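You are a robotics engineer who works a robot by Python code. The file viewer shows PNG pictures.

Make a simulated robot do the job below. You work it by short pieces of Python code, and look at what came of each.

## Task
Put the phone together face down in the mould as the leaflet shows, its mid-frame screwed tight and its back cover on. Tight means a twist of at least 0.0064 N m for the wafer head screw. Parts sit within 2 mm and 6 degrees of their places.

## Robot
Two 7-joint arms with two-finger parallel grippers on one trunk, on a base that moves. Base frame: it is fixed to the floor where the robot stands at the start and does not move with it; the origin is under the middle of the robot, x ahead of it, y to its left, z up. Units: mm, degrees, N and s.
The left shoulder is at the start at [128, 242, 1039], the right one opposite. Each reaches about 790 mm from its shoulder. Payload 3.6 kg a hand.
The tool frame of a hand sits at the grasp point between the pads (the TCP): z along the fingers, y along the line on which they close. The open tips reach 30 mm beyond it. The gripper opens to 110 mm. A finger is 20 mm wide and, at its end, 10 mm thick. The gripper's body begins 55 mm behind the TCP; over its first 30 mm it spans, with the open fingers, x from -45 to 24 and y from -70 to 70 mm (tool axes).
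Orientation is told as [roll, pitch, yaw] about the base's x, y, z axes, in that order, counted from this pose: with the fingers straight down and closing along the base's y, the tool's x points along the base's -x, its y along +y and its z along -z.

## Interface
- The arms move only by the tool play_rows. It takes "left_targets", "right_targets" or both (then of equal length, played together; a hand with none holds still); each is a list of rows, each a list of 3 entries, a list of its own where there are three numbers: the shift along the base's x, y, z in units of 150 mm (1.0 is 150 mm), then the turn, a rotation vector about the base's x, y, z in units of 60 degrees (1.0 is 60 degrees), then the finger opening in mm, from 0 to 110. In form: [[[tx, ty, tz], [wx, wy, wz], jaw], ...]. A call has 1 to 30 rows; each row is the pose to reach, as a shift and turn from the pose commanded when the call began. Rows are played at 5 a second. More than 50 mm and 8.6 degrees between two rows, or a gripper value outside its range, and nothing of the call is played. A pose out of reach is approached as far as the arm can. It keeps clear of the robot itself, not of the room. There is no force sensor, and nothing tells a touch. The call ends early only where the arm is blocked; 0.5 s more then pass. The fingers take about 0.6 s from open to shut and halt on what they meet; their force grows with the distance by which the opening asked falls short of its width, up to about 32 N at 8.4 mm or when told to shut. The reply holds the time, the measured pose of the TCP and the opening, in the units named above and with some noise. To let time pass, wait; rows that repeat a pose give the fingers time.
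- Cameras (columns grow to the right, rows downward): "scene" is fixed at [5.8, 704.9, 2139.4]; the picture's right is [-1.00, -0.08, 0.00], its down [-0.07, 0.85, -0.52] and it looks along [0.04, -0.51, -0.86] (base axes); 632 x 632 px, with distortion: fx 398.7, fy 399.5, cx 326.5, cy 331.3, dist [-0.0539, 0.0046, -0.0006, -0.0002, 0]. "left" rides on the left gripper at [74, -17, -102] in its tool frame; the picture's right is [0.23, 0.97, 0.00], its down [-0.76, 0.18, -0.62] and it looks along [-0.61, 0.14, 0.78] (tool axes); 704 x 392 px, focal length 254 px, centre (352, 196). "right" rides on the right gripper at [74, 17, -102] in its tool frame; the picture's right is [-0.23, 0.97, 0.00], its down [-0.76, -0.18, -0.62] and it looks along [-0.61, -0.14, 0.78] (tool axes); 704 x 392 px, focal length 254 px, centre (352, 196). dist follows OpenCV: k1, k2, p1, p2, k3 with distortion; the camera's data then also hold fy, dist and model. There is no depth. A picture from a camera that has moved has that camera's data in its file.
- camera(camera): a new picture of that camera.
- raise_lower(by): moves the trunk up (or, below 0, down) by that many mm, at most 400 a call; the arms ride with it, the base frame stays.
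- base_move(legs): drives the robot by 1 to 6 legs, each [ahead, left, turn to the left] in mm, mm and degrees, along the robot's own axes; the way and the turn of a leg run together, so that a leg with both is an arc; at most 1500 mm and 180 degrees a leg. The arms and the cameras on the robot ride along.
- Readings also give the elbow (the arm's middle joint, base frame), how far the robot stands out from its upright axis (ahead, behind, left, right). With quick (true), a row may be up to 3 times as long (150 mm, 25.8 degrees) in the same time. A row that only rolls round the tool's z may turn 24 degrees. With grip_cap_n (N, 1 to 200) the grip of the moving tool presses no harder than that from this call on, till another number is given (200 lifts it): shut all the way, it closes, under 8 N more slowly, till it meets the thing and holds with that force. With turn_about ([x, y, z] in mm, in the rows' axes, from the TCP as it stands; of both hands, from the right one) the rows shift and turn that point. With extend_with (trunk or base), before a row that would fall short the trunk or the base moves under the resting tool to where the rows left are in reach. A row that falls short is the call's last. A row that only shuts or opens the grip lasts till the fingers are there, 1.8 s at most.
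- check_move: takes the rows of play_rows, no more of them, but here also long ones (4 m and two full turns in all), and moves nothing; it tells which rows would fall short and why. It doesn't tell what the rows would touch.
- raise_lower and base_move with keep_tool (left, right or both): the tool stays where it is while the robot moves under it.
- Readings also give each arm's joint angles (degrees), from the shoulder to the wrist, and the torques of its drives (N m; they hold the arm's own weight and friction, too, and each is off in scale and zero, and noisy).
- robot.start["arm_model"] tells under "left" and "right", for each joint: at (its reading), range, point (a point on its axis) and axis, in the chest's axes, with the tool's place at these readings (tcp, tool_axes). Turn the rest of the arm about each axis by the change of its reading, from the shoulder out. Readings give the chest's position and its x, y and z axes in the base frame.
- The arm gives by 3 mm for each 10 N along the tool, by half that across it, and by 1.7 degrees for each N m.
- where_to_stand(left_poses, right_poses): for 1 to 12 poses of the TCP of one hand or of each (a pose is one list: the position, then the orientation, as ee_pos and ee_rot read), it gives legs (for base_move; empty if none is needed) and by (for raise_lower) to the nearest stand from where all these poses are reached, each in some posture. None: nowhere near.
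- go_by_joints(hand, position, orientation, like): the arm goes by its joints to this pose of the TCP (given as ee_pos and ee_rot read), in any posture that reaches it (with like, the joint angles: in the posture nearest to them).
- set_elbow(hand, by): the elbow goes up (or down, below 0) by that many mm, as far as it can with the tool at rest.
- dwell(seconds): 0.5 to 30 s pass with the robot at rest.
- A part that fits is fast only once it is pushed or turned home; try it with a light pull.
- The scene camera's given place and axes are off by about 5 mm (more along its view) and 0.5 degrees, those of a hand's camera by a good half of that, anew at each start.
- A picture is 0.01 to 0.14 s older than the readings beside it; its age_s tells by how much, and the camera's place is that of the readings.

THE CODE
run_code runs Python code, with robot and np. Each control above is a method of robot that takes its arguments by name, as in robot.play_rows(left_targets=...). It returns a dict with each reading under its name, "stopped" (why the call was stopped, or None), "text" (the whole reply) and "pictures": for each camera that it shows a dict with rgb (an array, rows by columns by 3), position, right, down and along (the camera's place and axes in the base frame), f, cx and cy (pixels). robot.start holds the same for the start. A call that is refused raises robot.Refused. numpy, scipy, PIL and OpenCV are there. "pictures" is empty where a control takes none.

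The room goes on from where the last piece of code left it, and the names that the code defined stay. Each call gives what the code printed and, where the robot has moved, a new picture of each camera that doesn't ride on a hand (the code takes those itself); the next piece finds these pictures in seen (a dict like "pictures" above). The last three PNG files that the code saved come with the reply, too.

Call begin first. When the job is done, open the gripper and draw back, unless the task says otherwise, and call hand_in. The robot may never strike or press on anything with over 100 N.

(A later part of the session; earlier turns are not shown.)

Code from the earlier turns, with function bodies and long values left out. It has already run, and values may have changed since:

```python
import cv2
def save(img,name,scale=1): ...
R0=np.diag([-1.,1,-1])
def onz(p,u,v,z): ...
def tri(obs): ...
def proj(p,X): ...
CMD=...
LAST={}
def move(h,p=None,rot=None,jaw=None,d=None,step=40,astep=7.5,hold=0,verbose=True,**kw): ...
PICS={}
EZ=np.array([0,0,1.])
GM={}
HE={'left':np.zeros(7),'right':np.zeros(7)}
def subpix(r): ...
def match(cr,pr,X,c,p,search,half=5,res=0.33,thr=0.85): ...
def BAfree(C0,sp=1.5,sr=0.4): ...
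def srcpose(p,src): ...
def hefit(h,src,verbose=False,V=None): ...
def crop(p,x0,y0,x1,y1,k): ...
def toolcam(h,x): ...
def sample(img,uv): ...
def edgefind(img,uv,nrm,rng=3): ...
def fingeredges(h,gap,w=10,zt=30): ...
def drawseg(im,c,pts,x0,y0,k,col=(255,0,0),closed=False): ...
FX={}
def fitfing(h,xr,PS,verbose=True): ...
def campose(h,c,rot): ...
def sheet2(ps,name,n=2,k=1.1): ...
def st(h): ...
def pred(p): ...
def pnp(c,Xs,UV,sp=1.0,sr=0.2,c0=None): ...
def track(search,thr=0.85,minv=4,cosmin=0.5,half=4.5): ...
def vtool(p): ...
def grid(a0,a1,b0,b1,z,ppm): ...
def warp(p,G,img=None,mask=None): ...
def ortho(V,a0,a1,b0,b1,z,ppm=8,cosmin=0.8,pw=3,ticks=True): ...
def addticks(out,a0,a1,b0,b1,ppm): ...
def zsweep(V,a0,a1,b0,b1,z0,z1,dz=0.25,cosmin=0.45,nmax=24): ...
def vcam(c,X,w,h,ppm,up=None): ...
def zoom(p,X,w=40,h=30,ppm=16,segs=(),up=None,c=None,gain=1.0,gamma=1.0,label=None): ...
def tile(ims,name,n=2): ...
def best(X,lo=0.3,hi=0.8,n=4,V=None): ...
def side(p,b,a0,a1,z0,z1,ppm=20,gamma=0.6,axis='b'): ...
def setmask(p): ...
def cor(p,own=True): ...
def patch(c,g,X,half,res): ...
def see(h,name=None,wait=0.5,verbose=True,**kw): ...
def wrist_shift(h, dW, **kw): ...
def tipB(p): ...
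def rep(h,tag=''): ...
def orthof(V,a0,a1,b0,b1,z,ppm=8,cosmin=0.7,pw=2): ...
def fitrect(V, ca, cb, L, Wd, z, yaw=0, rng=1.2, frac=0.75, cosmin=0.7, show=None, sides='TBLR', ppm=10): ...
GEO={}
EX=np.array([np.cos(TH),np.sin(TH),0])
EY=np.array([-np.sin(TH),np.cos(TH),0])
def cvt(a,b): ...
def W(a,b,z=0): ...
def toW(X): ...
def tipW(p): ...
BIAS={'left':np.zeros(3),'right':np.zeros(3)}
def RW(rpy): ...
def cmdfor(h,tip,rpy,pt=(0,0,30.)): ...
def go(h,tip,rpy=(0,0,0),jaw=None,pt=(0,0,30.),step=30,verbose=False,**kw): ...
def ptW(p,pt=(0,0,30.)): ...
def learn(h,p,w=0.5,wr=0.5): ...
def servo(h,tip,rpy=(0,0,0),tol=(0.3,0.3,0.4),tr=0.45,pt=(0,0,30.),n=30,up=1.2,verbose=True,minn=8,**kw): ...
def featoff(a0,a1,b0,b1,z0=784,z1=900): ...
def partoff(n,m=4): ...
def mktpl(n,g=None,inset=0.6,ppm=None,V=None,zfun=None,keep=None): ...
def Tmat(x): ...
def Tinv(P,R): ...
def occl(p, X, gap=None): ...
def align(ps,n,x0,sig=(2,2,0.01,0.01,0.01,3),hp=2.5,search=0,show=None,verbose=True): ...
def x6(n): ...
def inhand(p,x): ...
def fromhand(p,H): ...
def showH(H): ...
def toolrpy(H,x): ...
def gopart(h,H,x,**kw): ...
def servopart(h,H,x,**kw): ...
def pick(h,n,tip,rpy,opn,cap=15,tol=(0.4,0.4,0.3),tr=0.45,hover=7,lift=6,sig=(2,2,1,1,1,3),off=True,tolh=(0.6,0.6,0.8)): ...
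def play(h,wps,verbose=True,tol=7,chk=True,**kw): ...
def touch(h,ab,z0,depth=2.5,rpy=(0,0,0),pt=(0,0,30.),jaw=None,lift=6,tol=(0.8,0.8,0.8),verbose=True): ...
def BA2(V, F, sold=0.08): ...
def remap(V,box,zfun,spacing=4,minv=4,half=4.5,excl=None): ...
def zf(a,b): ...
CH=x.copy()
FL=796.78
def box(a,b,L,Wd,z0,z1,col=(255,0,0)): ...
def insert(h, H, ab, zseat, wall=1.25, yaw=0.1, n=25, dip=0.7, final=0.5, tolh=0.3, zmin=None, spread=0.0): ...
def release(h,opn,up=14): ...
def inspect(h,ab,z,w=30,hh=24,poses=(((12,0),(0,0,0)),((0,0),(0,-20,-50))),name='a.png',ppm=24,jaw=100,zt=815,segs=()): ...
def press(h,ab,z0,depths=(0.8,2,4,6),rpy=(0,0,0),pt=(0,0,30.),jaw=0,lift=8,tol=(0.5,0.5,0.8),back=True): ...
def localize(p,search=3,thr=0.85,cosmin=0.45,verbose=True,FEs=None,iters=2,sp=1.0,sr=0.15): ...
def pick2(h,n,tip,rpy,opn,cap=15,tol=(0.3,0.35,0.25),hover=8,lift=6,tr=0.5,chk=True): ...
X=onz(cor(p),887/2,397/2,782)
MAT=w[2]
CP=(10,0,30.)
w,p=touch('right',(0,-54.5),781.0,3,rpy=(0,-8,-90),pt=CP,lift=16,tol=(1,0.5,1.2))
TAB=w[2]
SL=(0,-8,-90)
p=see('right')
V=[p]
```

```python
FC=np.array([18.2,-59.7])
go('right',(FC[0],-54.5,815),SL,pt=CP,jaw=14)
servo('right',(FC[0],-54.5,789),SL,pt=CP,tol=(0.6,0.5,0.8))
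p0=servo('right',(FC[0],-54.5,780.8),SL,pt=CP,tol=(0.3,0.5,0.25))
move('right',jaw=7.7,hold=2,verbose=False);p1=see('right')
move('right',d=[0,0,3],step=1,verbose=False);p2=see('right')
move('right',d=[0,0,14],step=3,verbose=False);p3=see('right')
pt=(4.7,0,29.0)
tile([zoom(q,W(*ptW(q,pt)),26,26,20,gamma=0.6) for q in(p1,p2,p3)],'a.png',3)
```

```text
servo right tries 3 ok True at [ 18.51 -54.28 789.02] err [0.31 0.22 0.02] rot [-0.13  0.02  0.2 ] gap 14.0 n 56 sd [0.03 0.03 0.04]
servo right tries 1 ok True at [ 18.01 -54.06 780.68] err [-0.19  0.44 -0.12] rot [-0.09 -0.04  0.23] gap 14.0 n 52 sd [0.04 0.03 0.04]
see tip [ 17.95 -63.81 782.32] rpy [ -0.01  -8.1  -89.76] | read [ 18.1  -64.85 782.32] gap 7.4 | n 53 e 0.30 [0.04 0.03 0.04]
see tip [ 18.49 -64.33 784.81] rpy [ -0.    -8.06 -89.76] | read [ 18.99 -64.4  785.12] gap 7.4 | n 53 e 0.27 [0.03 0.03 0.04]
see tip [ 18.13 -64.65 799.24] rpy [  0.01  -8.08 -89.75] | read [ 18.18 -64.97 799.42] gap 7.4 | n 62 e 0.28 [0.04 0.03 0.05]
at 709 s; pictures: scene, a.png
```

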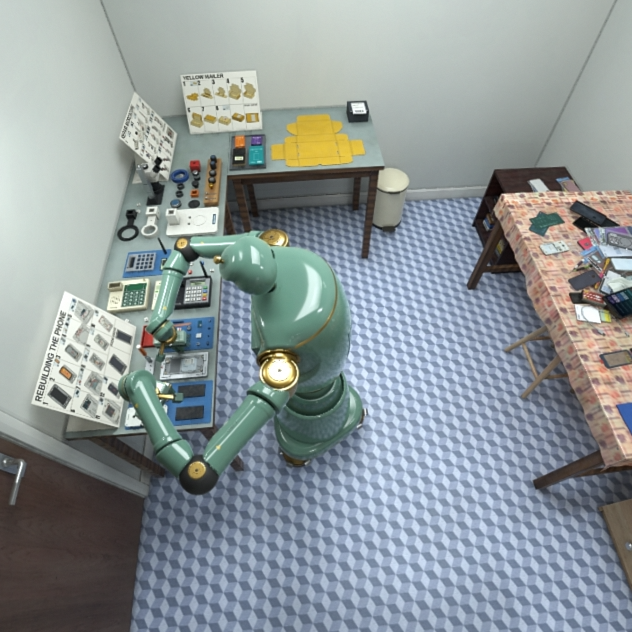

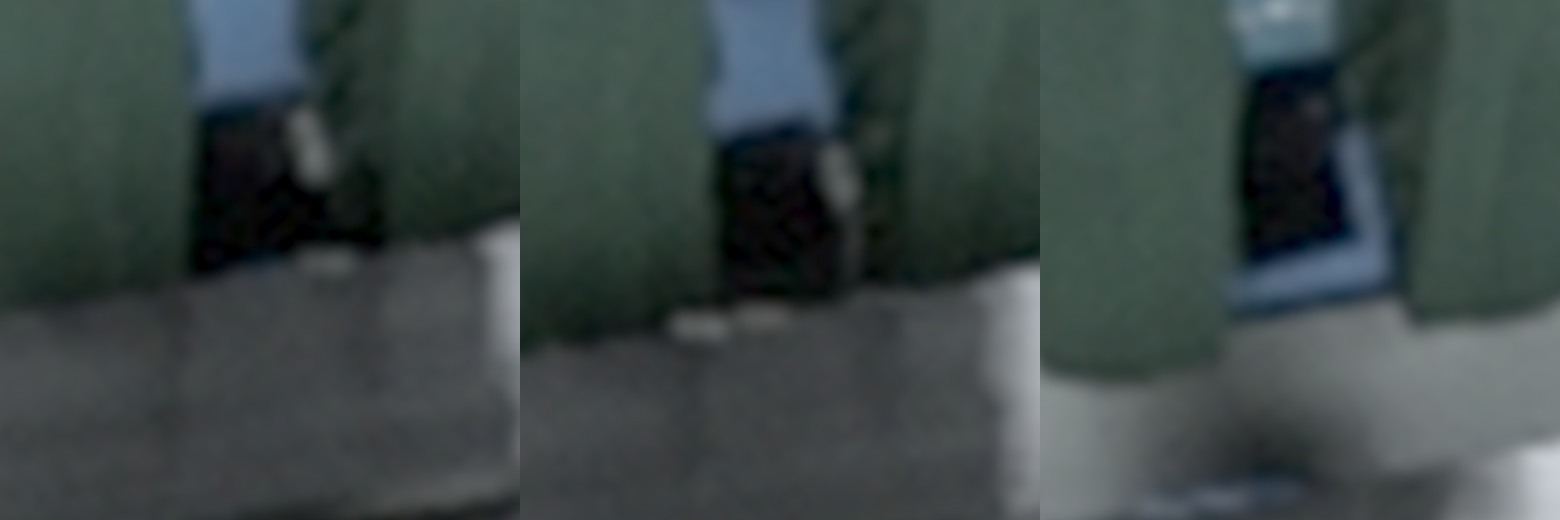

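```python
Hf=inhand(p1,[18.0,-59.7,783.35,0,0,0]);showH(Hf)
gopart('right',Hf,[18,-59.7,806,0,0,0],step=4)
gopart('right',Hf,[32,0,806,0,0,0],step=6)
p=see('right');z0=zoom(p,W(*ptW(p,Hf[0])),26,26,20,gamma=0.6)
servopart('right',Hf,[32,0,FL+2.6+1.8,0,0,0],tol=(1,1,0.6),tr=0.7)
gopart('right',Hf,[32,0,FL+2.6-0.3,0,0,0],step=1);p=see('right');z1=zoom(p,W(*ptW(p,Hf[0])),26,26,20,gamma=0.6);print(fromhand(p,Hf))
release('right',14,15)
go('right',(55,-15,815),(0,0,0),jaw=100);V=[see('right')]
go('right',(40,0,815),(0,-28,0));V.append(see('right'))
tile([z0,z1,ortho(V[:1],19,45,-13,13,FL+2.6,20,cosmin=0.3),zoom(V[1],W(32,0,798),26,26,20,gamma=0.7)],'a.png')
```

```text
in hand [ 3.93  0.07 -1.6 ] [ 8.1   0.02 89.77]
see tip [ 31.88  -4.71 804.44] rpy [ -0.08  -8.1  -89.85] | read [ 32.24  -5.   804.52] gap 7.4 | n 42 e 0.25 [0.07 0.07 0.12]
servo right tries 1 ok True at [ 31.47  -0.38 800.92] err [-0.53 -0.38 -0.26] rot [-0.05  0.05 -0.14] gap 7.4 n 38 sd [0.06 0.07 0.13]
see tip [ 31.47  -4.16 798.56] rpy [  0.09  -8.17 -89.86] | read [ 32.4   -5.23 798.52] gap 7.4 | n 37 e 0.22 [0.07 0.08 0.12]
[ 31.53  -0.04 799.58  -0.06  -0.1   -0.08]
see tip [ 54.52 -15.12 814.33] rpy [-0.05  0.2   0.28] | read [ 54.59 -14.37 813.6 ] gap 100.1 | n 143 e 0.26 [0.03 0.04 0.03]
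see tip [ 40.55  -0.62 815.74] rpy [  0.21 -28.01   0.22] | read [ 41.09  -0.23 816.99] gap 100.1 | n 102 e 0.33 [0.03 0.03 0.04]
at 723 s; pictures: scene, a.png
```

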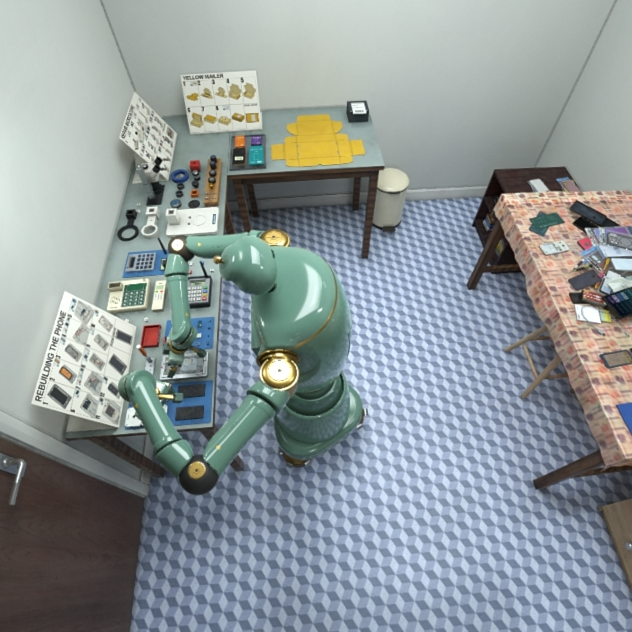

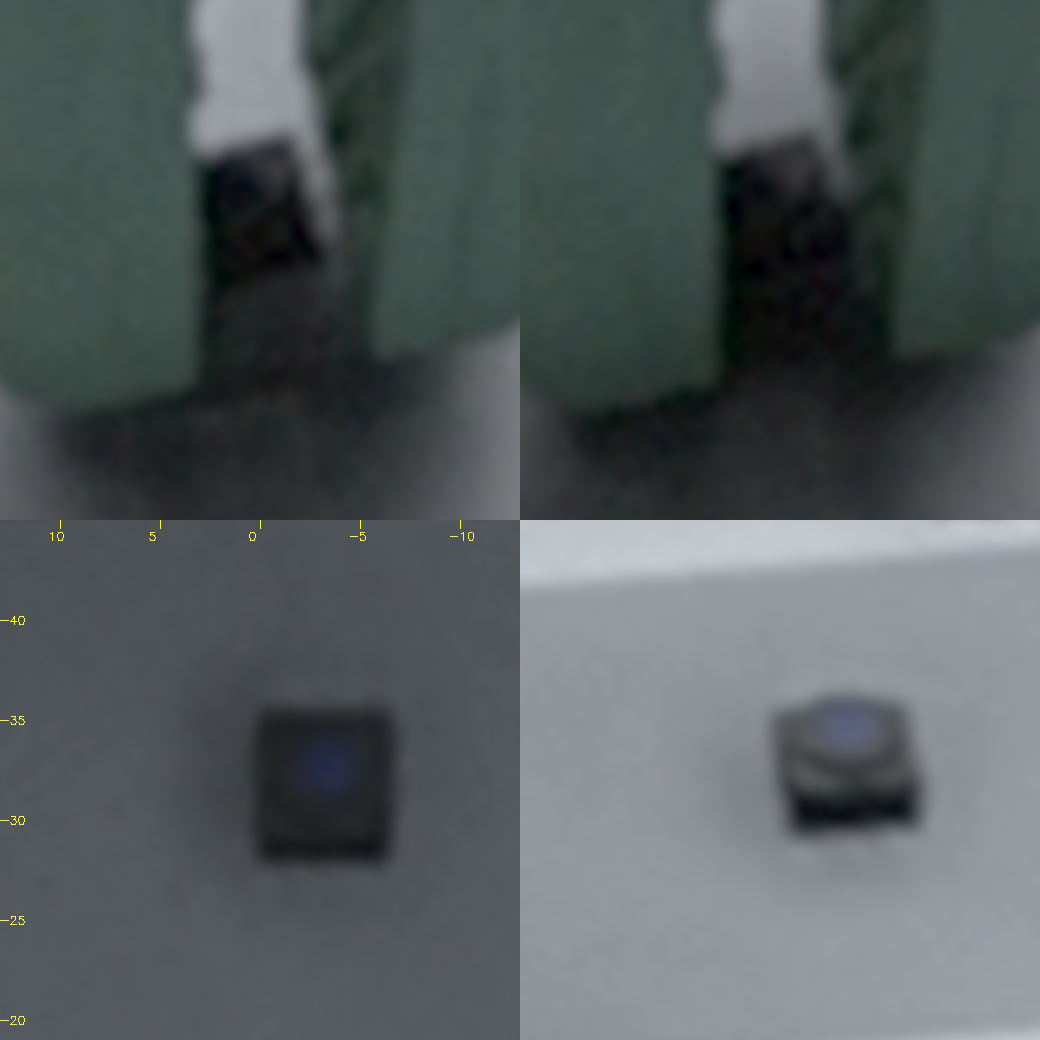

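```python
GEO['fcam'][:]=[32.25,-3.3,6.7,6.7,0,FL+2.6]
def pick3(h,n,tip,rpy,opn,close,tol=(0.3,0.3,0.2),hover=7,lift=5,tr=0.5,up=20,w=26):
    tip=np.array(tip,float);g=GEO[n]
    go(h,tip+[0,0,up],rpy,jaw=opn)
    p=servo(h,tip+[0,0,hover],rpy,tol=(0.6,0.6,0.8),tr=0.6,verbose=False)
    p=servo(h,tip,rpy,tol=tol,tr=tr);PICS['g_'+n+'0']=p
    partoff(n,3)
    move(h,jaw=close,hold=2,verbose=False)
    p1=see(h,'g_'+n+'1')
    H0=inhand(p,x6(n));H1=inhand(p1,x6(n));showH(H0);showH(H1)
    move(h,d=[0,0,lift],step=2,verbose=False)
    p2=see(h,'g_'+n+'2')
    tile([zoom(q,vtool(q)[0]+vtool(q)[1]@H1[0],w,w,520/w,gamma=0.6) for q in(p,p1,p2)],'a.png',3)
    return H0,H1
g=GEO['fcam']
H0,H1=pick3('right','fcam',(g[0]+5,g[1],FL+1.3),(0,0,0),11,5.6)
```

```text
servo right tries 15 ok True at [ 37.02  -3.07 798.19] err [-0.23  0.23  0.11] rot [0.26 0.16 0.26] gap 10.5 n 158 sd [0.02 0.04 0.03]
see tip [ 37.4   -3.97 797.73] rpy [0.27 0.14 0.26] | read [ 36.6   -3.05 797.5 ] gap 7.0 | n 162 e 0.20 [0.02 0.04 0.03]
in hand [ 4.77 -0.2  -1.19] [-0.28 -0.11 -0.26]
in hand [ 5.15  0.7  -1.63] [-0.27 -0.14 -0.26]
see tip [ 37.77  -4.69 802.98] rpy [0.27 0.15 0.26] | read [ 38.2   -4.35 802.4 ] gap 7.0 | n 166 e 0.20 [0.02 0.04 0.03]
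at 746 s; pictures: scene, a.png
```

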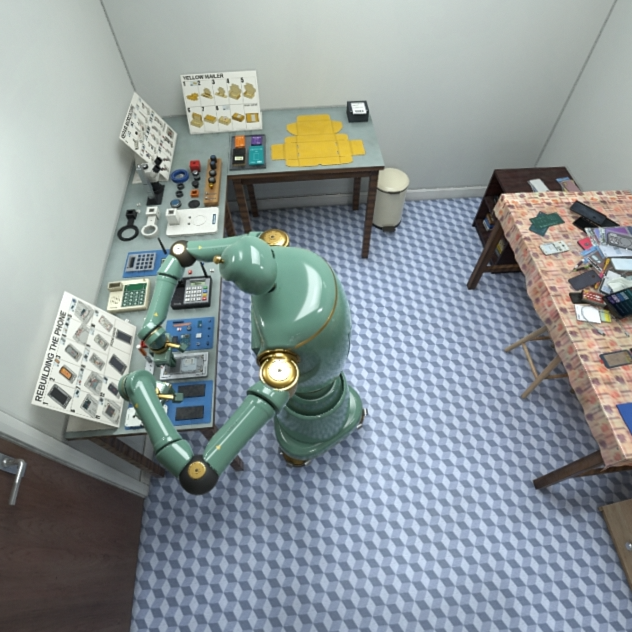

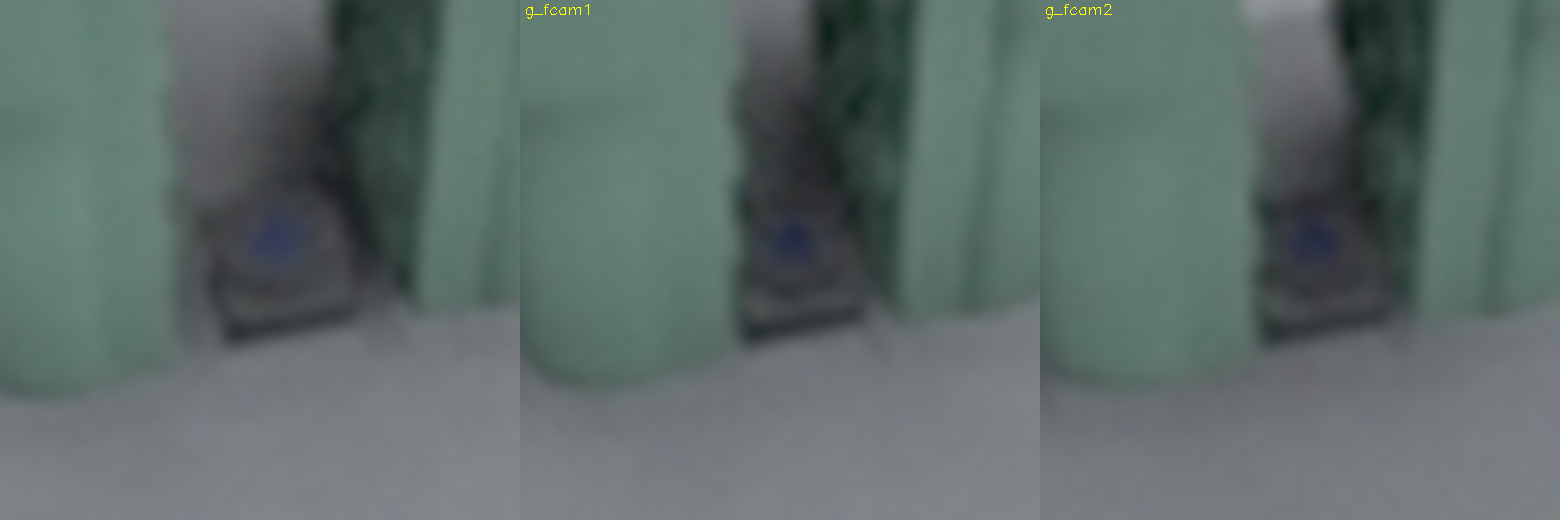

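```python
def land(h,H,ab,zc,yaw=0.1,tol=(0.2,0.2),n=40,pre=1.0,up=0.9,rp=(0,0),verbose=True):
    # set down with light preload at part-top height zc until the part is within tol of ab
    X=lambda z:[ab[0],ab[1],z,rp[0],rp[1],yaw];tol=np.array(tol)
    servopart(h,H,X(zc+1.3),tol=(0.5,0.5,0.6),tr=0.5,verbose=False);log=[]
    for i in range(n):
        P,R=cmdfor(h,X(zc-pre)[:3],toolrpy(H,X(0)),pt=H[0]);j=CMD[h][2]
        play(h,([(P+[0,0,pre+up],R,j)]*2 if i else [])+[(P+[0,0,pre],R,j),(P,R,j)],verbose=False,chk=False)
        p=see(h,verbose=False);x=fromhand(p,H);e=x[:2]-ab;log.append(np.r_[e,x[2]-zc])
        if (np.abs(e)<=tol).all(): break
        t,Rv=vtool(p);Pc,Rc=p['cmd'];BIAS[h][:2]+=0.3*(((t+30*Rv[:,2])-(Pc+30*Rc[:,2]))[:2]-BIAS[h][:2])
    else: print(np.array(log));raise RuntimeError('land')
    if verbose: print('landed after',i+1,'off',e,'dz %.2f'%(x[2]-zc),'rpy',x[3:],'sd of tries',np.std(log,0))
    return p,x
Hf=(np.array([5.3,0,30-1.63]),R0.copy())
move('right',d=[0,0,5],verbose=False)
gopart('right',Hf,[63.55,15.4,808,0,0,0],step=8)
p,x=land('right',Hf,np.array([63.55,15.4]),FL+3.45+1.63)
save(zoom(p,W(63.55,15.4,799),30,26,24,box(63.55,15.4,7,7,x[2]-2.6,x[2])+[(box(63.55,15.4,8.35,8.35,797,797.6)[1][0],(255,255,0))],gamma=0.6),'a.png')
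```

```text
landed after 6 off [ 0.04 -0.  ] dz -0.02 rpy [0.33 0.1  0.26] sd of tries [0.34 0.57 0.01]
at 761 s; pictures: scene, a.png
```

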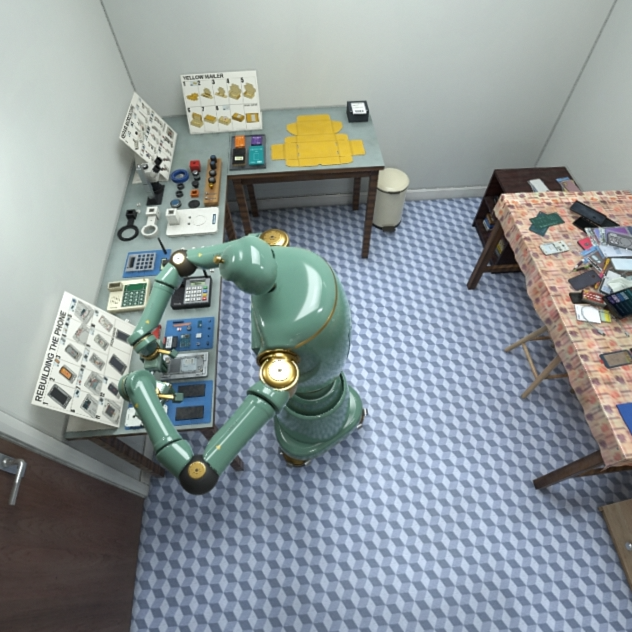

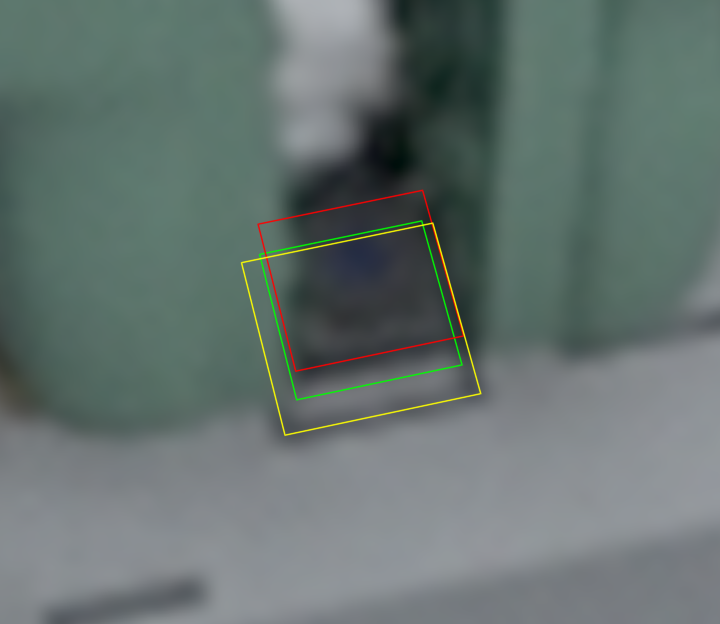

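```python
g=GEO['fcam'];ims=[]
for q,xx in [(PICS['g_fcam0'],x6('fcam')),(PICS['g_fcam1'],fromhand(PICS['g_fcam1'],Hf)),(PICS['g_fcam2'],fromhand(PICS['g_fcam2'],Hf)),(p,x),(V[0],x6('fcam')),(V[1],x6('fcam'))]:
    ims.append(zoom(q,W(*xx[:3]),14,14,36,box(xx[0],xx[1],7,7,xx[2]-2.6,xx[2]),gamma=0.5))
tile(ims,'a.png',3)
```

```text
at 761 s; pictures: a.png
```

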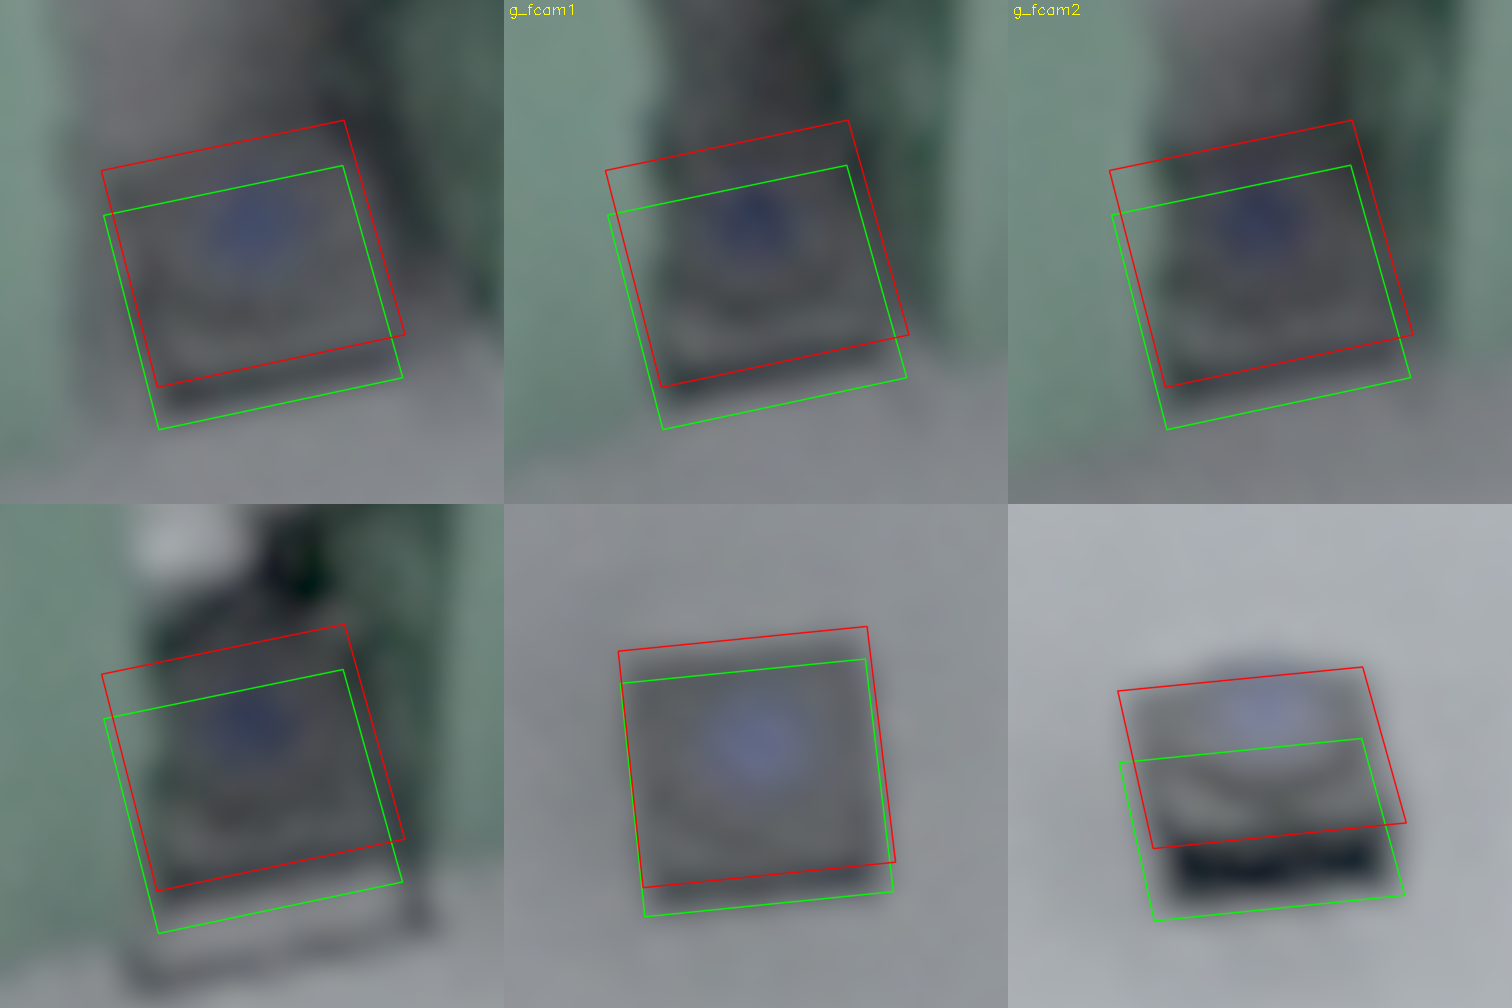

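```python
Hf=(np.array([5.05,0,30-1.63]),R0.copy())
p,x=land('right',Hf,np.array([63.55,15.4]),FL+3.45+1.63,tol=(0.17,0.2))
q=release('right',11);print(tipW(q))
V=inspect('right',(63.55,15.4),FL+2.6,poses=(((2,-12),(0,0,0)),((-15,0),(0,-28,0))),segs=box(63.55,15.4,7,7,FL,FL+2.6))
```

```text
landed after 3 off [ 0.09 -0.15] dz 0.00 rpy [0.35 0.14 0.25] sd of tries [0.1  0.31 0.04]
(array([ 69.04,  15.03, 800.29]), array([0.08, 0.27, 0.22]))
at 773 s; pictures: scene, a.png
```

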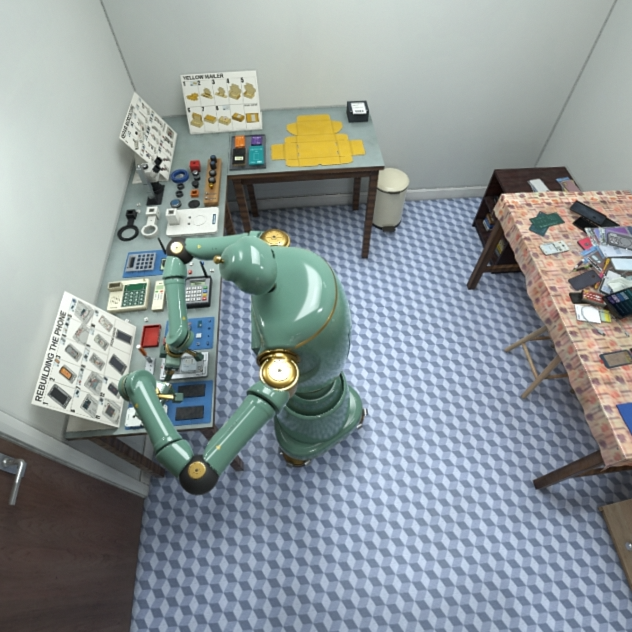

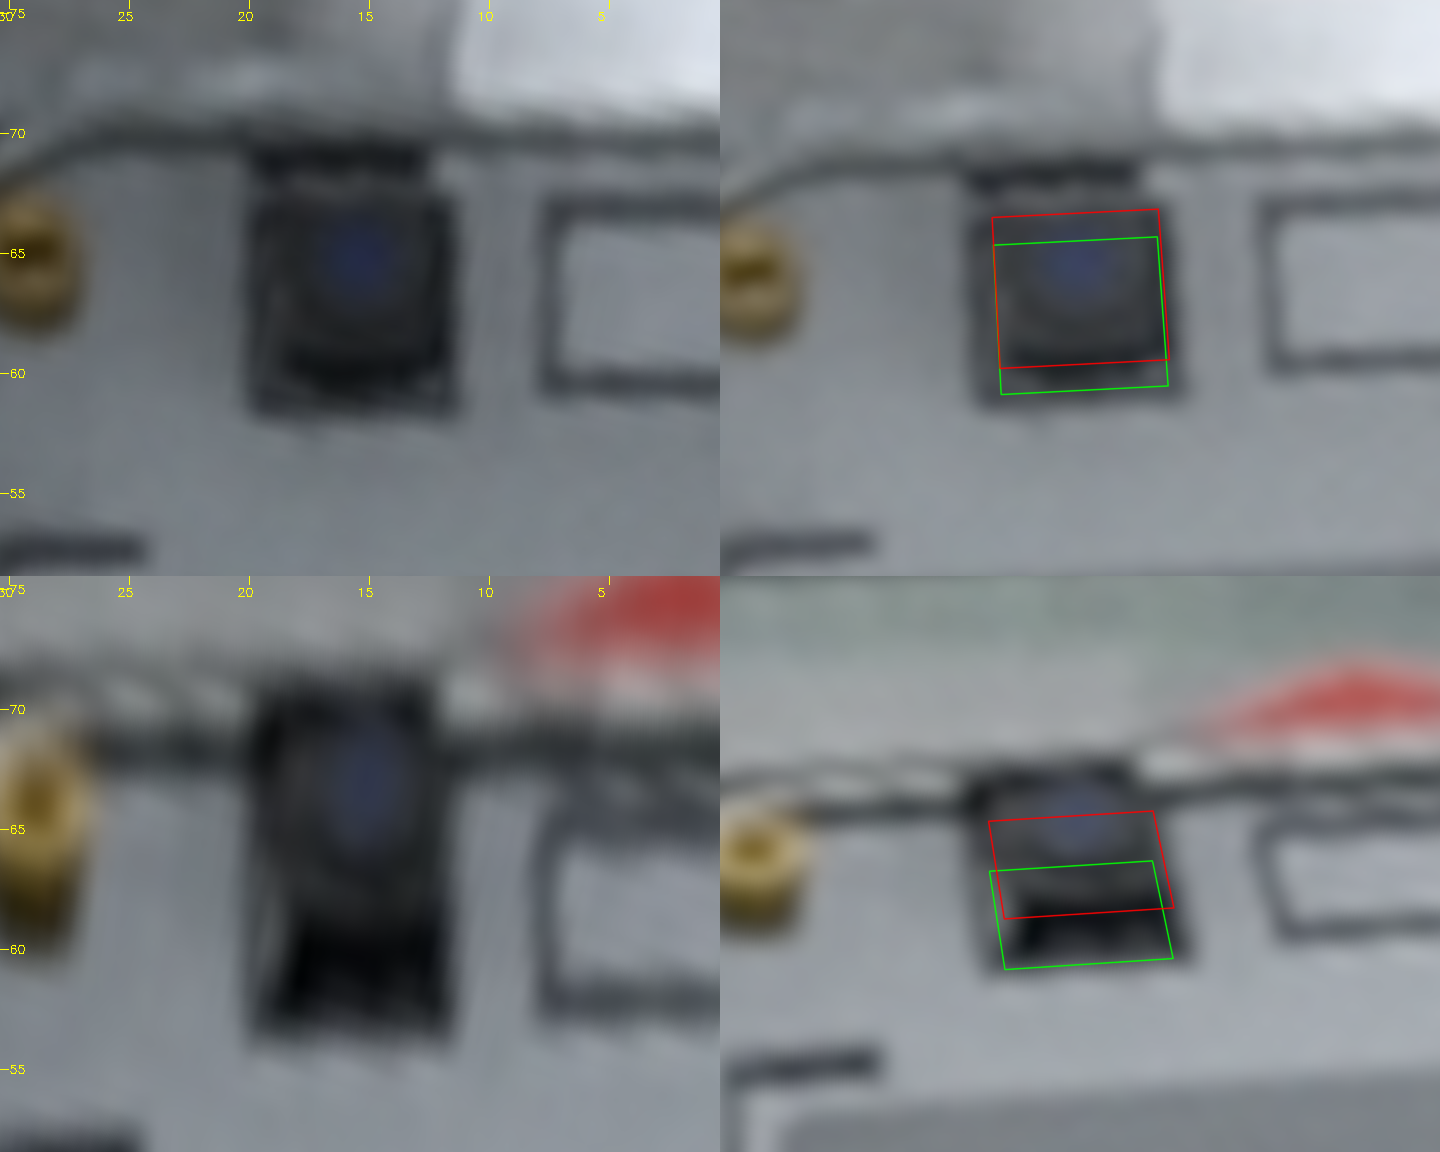

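```python
print(featoff(55,73,7,24,790,810))
go('right',(56,15,815),jaw=0)
press('right',(57.3,15.3),FL+5.0,depths=(0.3,1,2,3,4.5),tol=(0.4,0.4,0.8))
V=inspect('right',(63.55,15.4),FL+2.6,poses=(((2,-12),(0,0,0)),((-15,0),(0,-28,0))),segs=box(63.55,15.4,7,7,FL,FL+2.6))
```

```text
4
  press 0.3 [57.87 15.33] z-FL 4.33 rpy [0.11 0.28 0.18]
  press 1.0 [57.85 15.32] z-FL 4.34 rpy [0.11 0.28 0.18]
  press 2.0 [57.37 15.58] z-FL 4.18 rpy [0.09 0.26 0.17]
  press 3.0 [57.25 15.35] z-FL 4.11 rpy [0.19 0.18 0.19]
  press 4.5 [57.27 15.47] z-FL 4.04 rpy [0.13 0.14 0.13]
  eased [56.69 15.71] z-FL 4.77
at 786 s; pictures: scene, a.png
```

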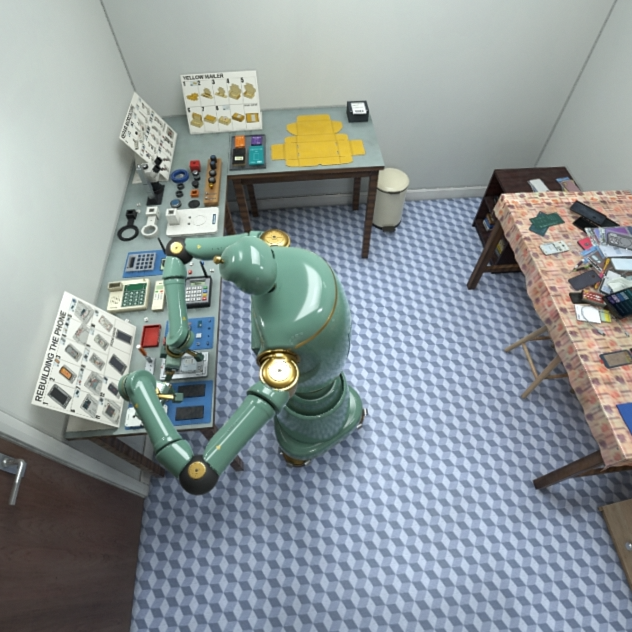

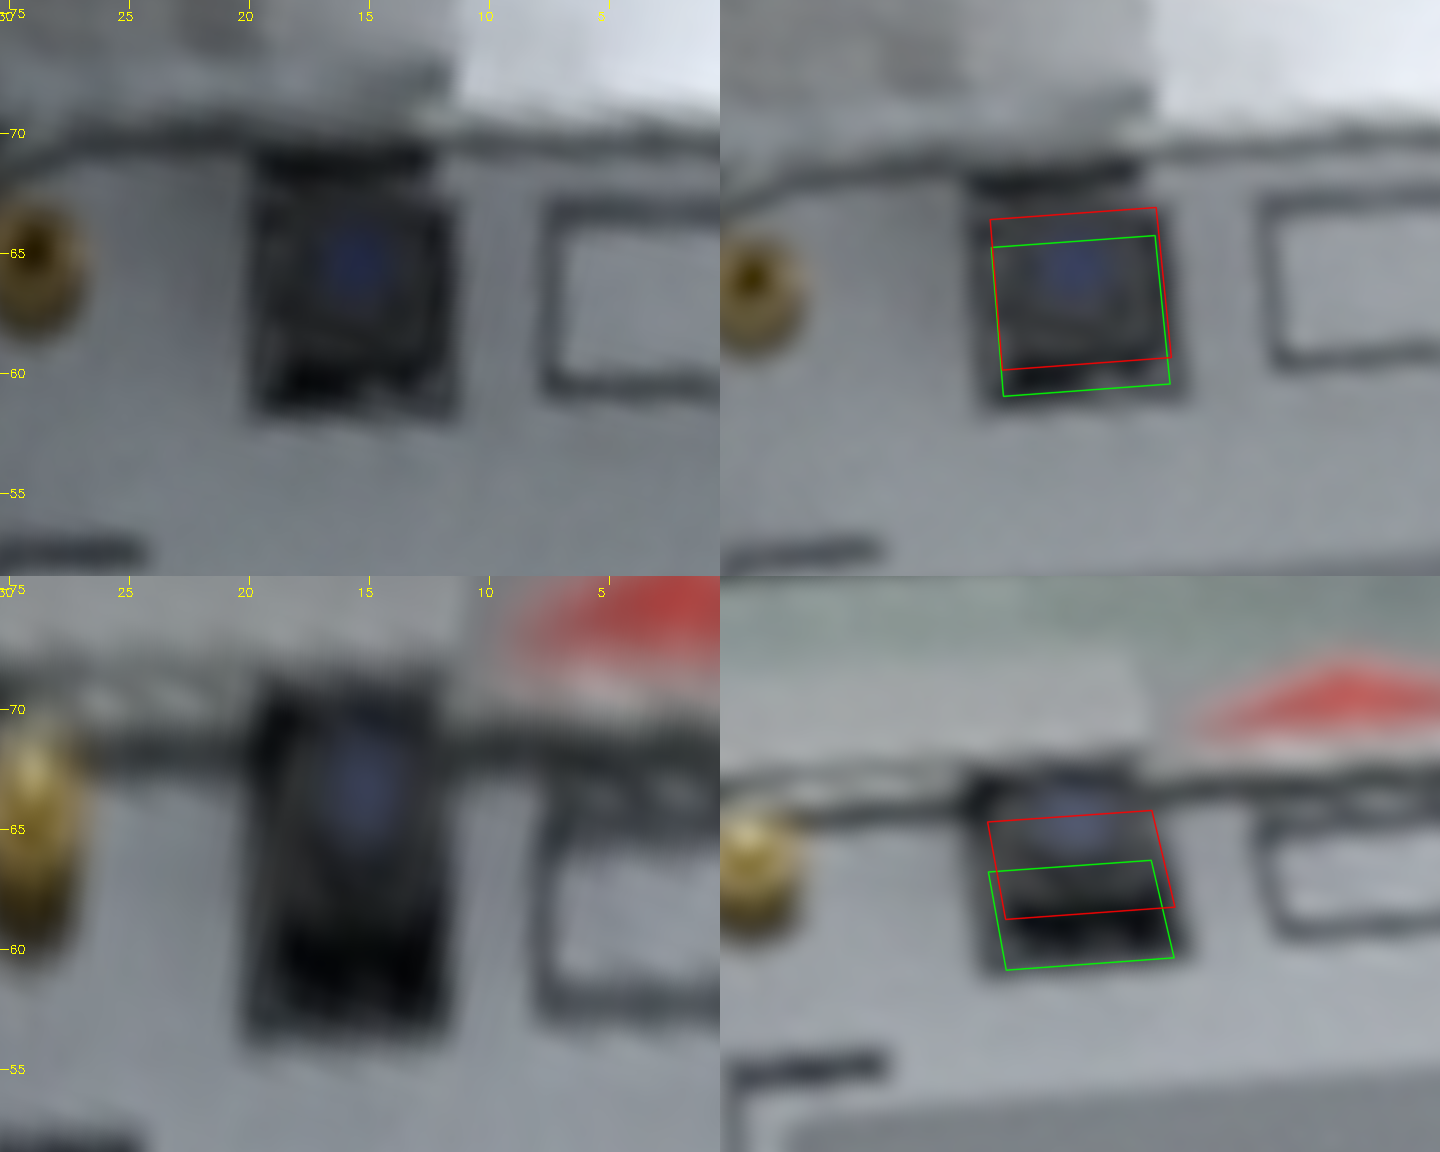

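```python
def blob(V,X0,fn,r=2.6,it=3,ppm=12,verbose=True):
    X=np.array(X0,float)
    for k in range(it):
        ob=[]
        for p in V:
            c=cor(p);v=vcam(c,X,2*r,2*r,ppm);n=int(2*r*ppm)
            xs=(np.arange(n)+.5-v['cx'])/v['f'];G=v['position']+np.linalg.norm(X-v['position'])*(v['along'][None,None]+xs[None,:,None]*v['right']+xs[:,None,None]*v['down'])
            im,m,_,_=warp(p,G)
            if m.mean()<0.99: continue
            s_=fn(im);s_=np.clip(s_-(0.5*s_.max()+0.5*np.median(s_)),0,None)
            uv=proj(c,(G*s_[...,None]).sum((0,1))/s_.sum());ob.append((c,*uv))
        X,e=tri(ob)
    if verbose: print(toW(X),'res',np.round(np.median(e),2),len(ob))
    return toW(X)
blue=lambda im:(im[...,2]-im[...,1])
print('now');blob(V,W(63.55,15.4,801),blue,r=2.0)
print('pedestal');blob([PICS[n] for n in ['tr6','tr7','sr5','sl10','tr5'][:4]],W(-82.95,-126,793.5),lambda im:im[...,2]+im[...,0]-2*im[...,1],r=2.0)
org=lambda im:im[...,0]-im[...,2]
print('jack now');blob(V,W(58.9,-16.9,801.5),org,r=4)
print('jack pedestal');blob([PICS[n] for n in ['tr6','tr7','tr0','cr13','cr14','sl9']],W(-85.9,-161.75,794.3),org,r=4)
x=align(V,'chas',CH,sig=(2,2,1,1,1,3))
```

```text
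now
[ 63.44  15.56 801.69] res 0.02 2
pedestal
[ -82.77 -125.87  794.16] res 0.15 4
jack now
[ 58.46 -16.89 801.7 ] res 0.05 2
jack pedestal
[ -86.27 -161.78  794.2 ] res 0.08 6
align chas [ -0.23  -0.13 797.08  -0.04  -0.3    0.05] ncc 0.77 vis 0.60 sd [0.   0.   0.01 0.01 0.01 0.  ]
at 786 s; pictures: none, as the robot has not moved
```

```python
go('right',(20,0,815),(0,0,0),jaw=0)
press('right',(30,0),FL,depths=(0.6,1.2,2.5,5),back=False)
go('right',(20,0,820));go('right',(-83,-161,820))
press('right',(-83,-161.75),789.7,depths=(0.6,1.2,2.5,4),back=False)
go('right',(-83,-161,820))
```

```text
press 0.6 [29.79  0.16] z-FL 0.14 rpy [0.04 0.02 0.1 ]
  press 1.2 [29.81  0.19] z-FL 0.02 rpy [0.05 0.09 0.1 ]
  press 2.5 [29.81  0.21] z-FL -0.01 rpy [0.05 0.09 0.09]
  press 5.0 [29.82  0.22] z-FL -0.10 rpy [0.06 0.03 0.07]
  press 0.6 [ -83.37 -161.99] z-FL -7.33 rpy [-0.03  0.04  0.05]
  press 1.2 [ -83.63 -161.78] z-FL -7.40 rpy [-0.    0.01  0.07]
  press 2.5 [ -83.63 -161.79] z-FL -7.39 rpy [-0.   -0.04  0.05]
  press 4.0 [ -83.62 -161.79] z-FL -7.41 rpy [-0.03 -0.07  0.05]
at 805 s; pictures: scene
```

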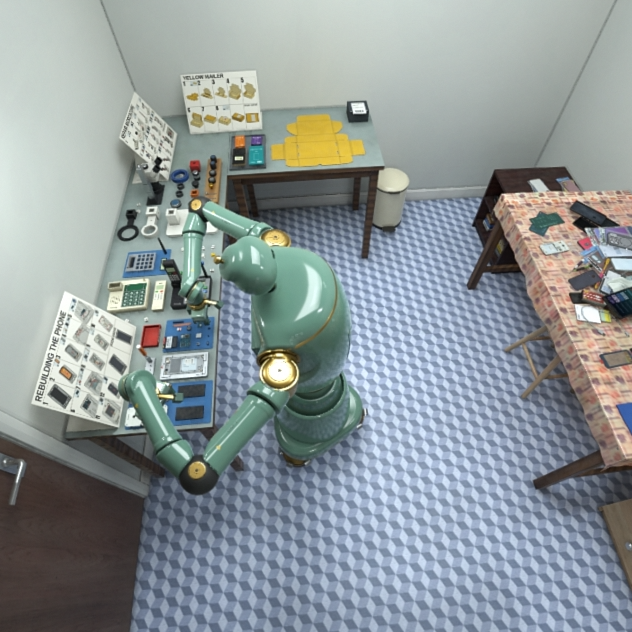

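```python
HE['right'][3:6]=FX['right'][3:6]+GM['right'][1].T@np.array([0,0,-0.36]);BIAS['right'][2]+=0.3
FL=797.15;PED=789.7;SH=7.45
def upright(p,ab,z0,z1,w=30,ppm=7,gamma=0.8):
    c=cor(p);X=W(*ab,0);d=X-c['position'];d[2]=0;d/=np.linalg.norm(d);r=np.cross(d,EZ)
    s_=(np.arange(int(w*ppm))+.5)/ppm-w/2;z=z1-(np.arange(int((z1-z0)*ppm))+.5)/ppm
    G=X[None,None]+s_[None,:,None]*r+z[:,None,None]*EZ
    im=warp(p,G)[0];im=np.ascontiguousarray((255*(np.clip(im,0,255)/255)**gamma).astype(np.uint8))
    stp=10 if ppm<12 else (2 if ppm<25 else 1)
    for zz in np.arange(np.ceil(z0/stp)*stp,z1,stp):
        y=int((z1-zz)*ppm);cv2.line(im,(0,y),(8,y),(255,0,0),1);cv2.putText(im,'%d'%zz,(10,y+4),0,0.4,(255,255,0),1)
    for y in range(0,im.shape[0],40): cv2.line(im,(im.shape[1]//2,y),(im.shape[1]//2,y+10),(255,0,0),1)
    cv2.putText(im,p.get('name','')+' %.0f'%np.degrees(np.arctan2(d@EY,d@EX)),(45,12),0,0.4,(255,255,0),1)
    return im
names=['sr4','sr5','ul0','ul2','sl8','sl7','sr3']
tile([upright(PICS[n],(130.1,-27.5),778,918) for n in names],'a.png',7)
```

```text
at 805 s; pictures: a.png
```

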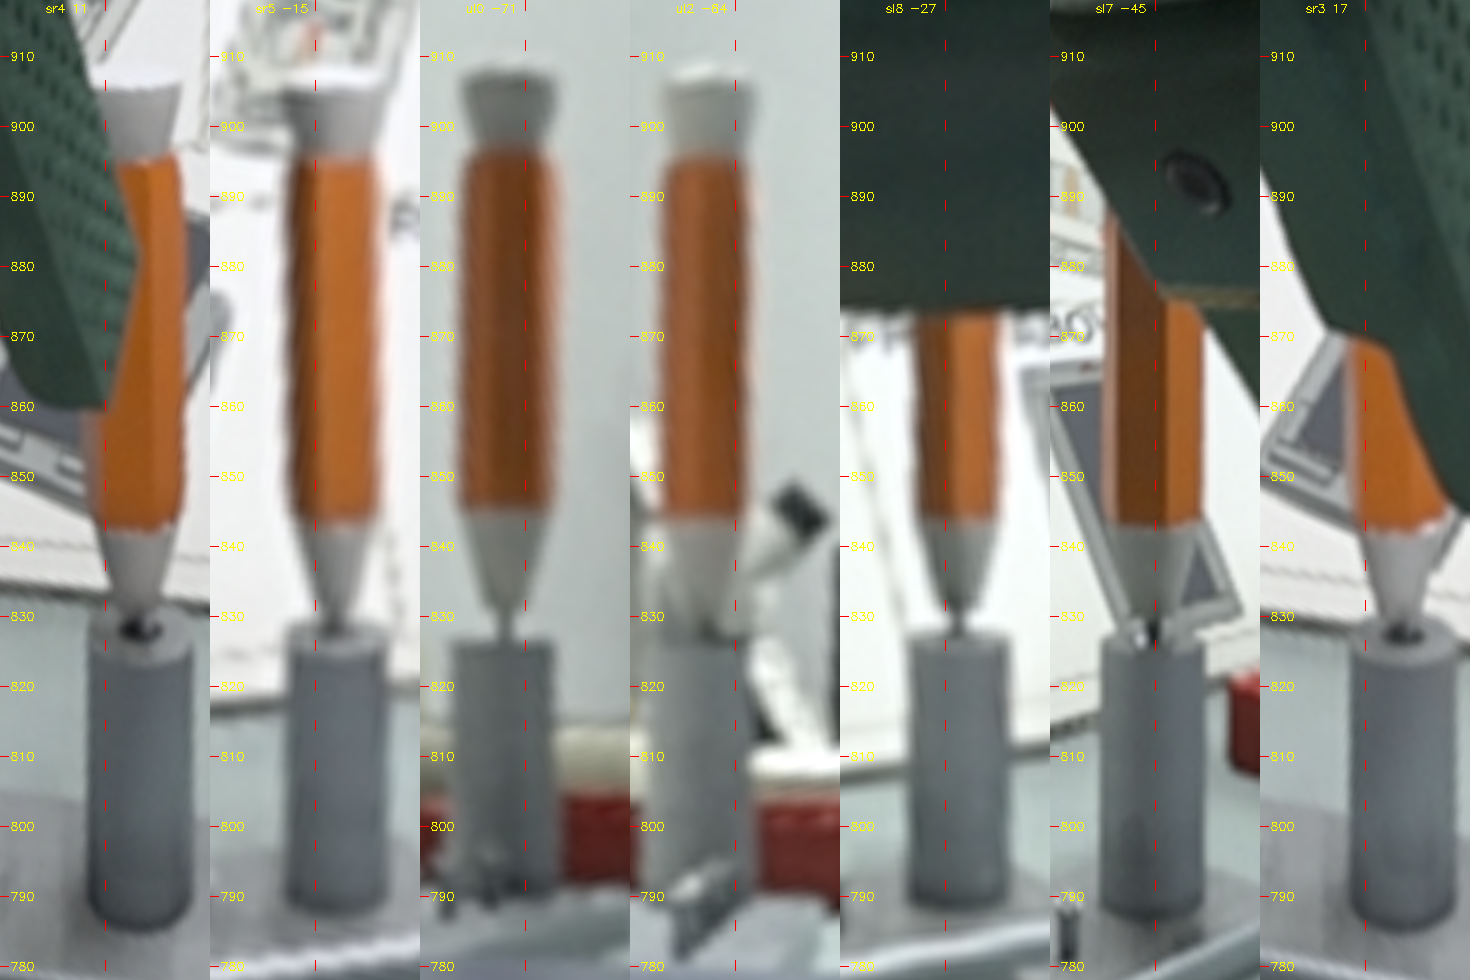

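```python
g=GEO['ear'];print(g)
go('right',(-60,-90,830),(0,0,-90),jaw=30)
go('right',(g[0],g[1]+4,805),(0,0,-90));p=see('right')
x,im=align(p,'ear',x6('ear'),sig=(1,1,0.01,0.01,0.01,2),show=24);save(im,'b.png')
H0,H1=pick3('right','ear',(g[0],g[1]-2.5,PED+1.55),(0,0,-90),10.5,4.6)
```

```text
[-82.74 -89.84   6.65  13.38   0.12 792.7 ]
see tip [-83.99 -86.4  805.93] rpy [  0.17  -0.25 -89.89] | read [-84.07 -87.4  805.7 ] gap 29.9 | n 122 e 0.19 [0.04 0.05 0.07]
align ear [-82.75 -89.53 792.7    0.     0.     0.15] ncc 0.88 vis 1.00 sd [0.02 0.04 0.01 0.01 0.01 0.39]
servo right tries 11 ok True at [-82.89 -92.11 791.21] err [-0.15  0.23 -0.04] rot [-0.24 -0.21  0.09] gap 10.1 n 118 sd [0.04 0.04 0.06]
see tip [-82.54 -91.86 791.05] rpy [  0.1   -0.27 -89.91] | read [-83.17 -92.44 791.3 ] gap 5.0 | n 124 e 0.20 [0.04 0.04 0.06]
in hand [ 2.26  0.16 -1.5 ] [ 0.27  0.16 90.04]
in hand [ 2.02 -0.2  -1.66] [ 0.27  0.1  90.03]
see tip [-82.8  -92.39 796.7 ] rpy [  0.1   -0.27 -89.91] | read [-84.29 -92.45 797.  ] gap 5.0 | n 127 e 0.18 [0.03 0.04 0.06]
at 827 s; pictures: scene, b.png, a.png
```

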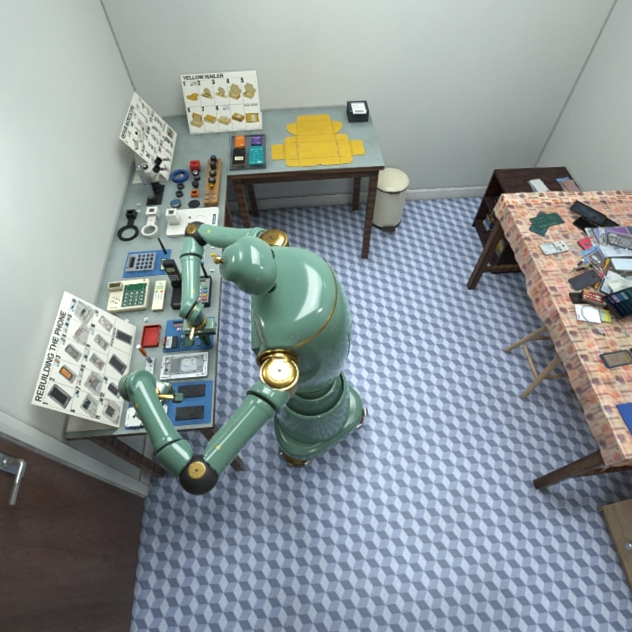

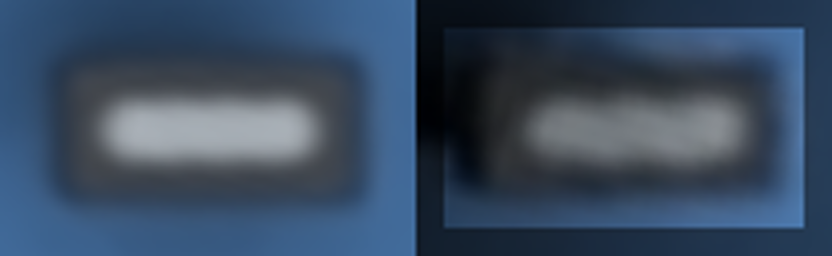

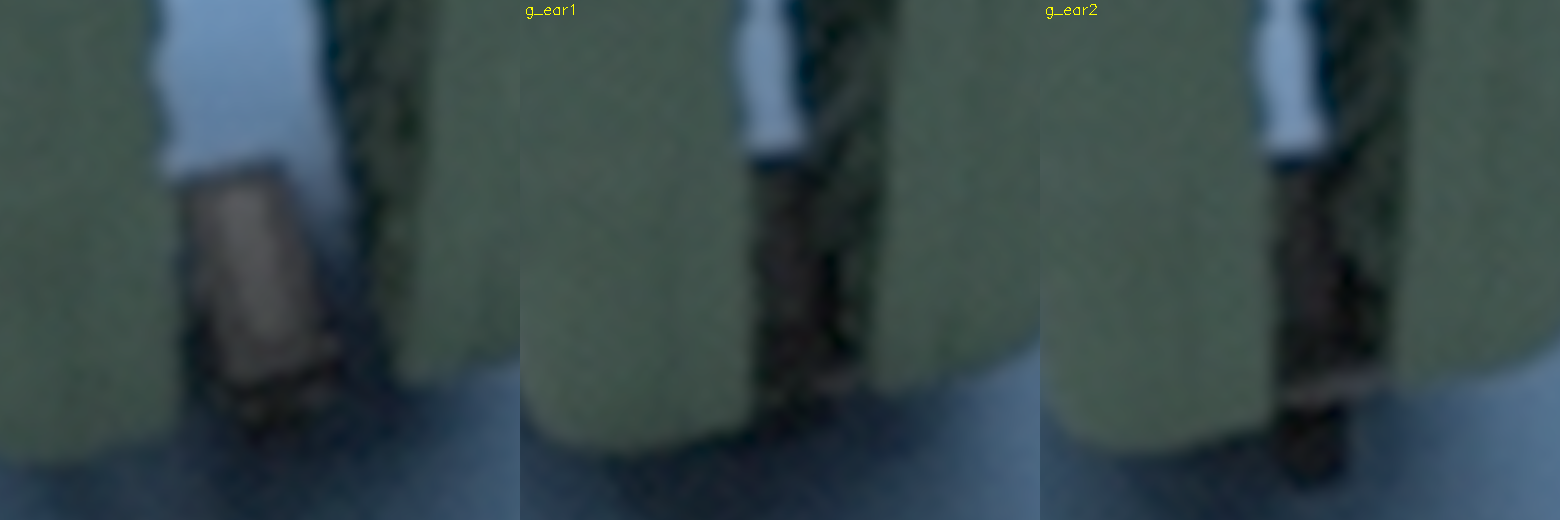

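```python
He=(np.array([2.1,0,30-1.66]),RW((0,0,-90)).T@Tmat(np.zeros(6))[1])
move('right',d=[0,0,18],verbose=False)
gopart('right',He,[30,0,820,0,0,0],step=15);gopart('right',He,[64.1,0,810,0,0,0],step=10)
p=servopart('right',He,[64.1,0,FL+3.0+1.15+0.9,0,0,0.1],tol=(0.2,0.2,0.4),tr=0.5,n=50)
ims=[zoom(p,W(64.1,0,799.5),24,24,24,box(64.1,0,6,13,fromhand(p,He)[2]-3,fromhand(p,He)[2])+[(box(64.1,0,7.35,14.35,797,797.9)[1][0],(255,255,0))],gamma=0.6)]
for z in [0.7,0.0]:
    P,R=cmdfor('right',[64.1,0,FL+3.0+z],toolrpy(He,[0,0,0,0,0,0.1]),pt=He[0]);P[:2]=CMD['right'][0][:2]
    play('right',[(P,R,CMD['right'][2])],verbose=False);p=see('right',verbose=False);x=fromhand(p,He);print(z,x-[64.1,0,FL+3,0,0,0],p['gap'])
    if x[2]-FL-3>1.0 and z<0.5: break
ims.append(zoom(p,W(64.1,0,799.5),24,24,24,box(x[0],x[1],6,13,x[2]-3,x[2])+[(box(64.1,0,7.35,14.35,797,797.9)[1][0],(255,255,0))],gamma=0.6))
tile(ims,'a.png')
```

```text
servo right tries 27 ok True at [ 64.11  -0.   801.81] err [ 0.01 -0.   -0.39] rot [-0.15  0.09  0.11] gap 5.0 n 33 sd [0.08 0.11 0.22]
0.7 [-0.12  0.32  1.12 -0.09  0.    0.23] 5.0
0.0 [-0.06  0.49  1.33 -0.06 -0.18  0.29] 5.0
at 865 s; pictures: scene, a.png
```

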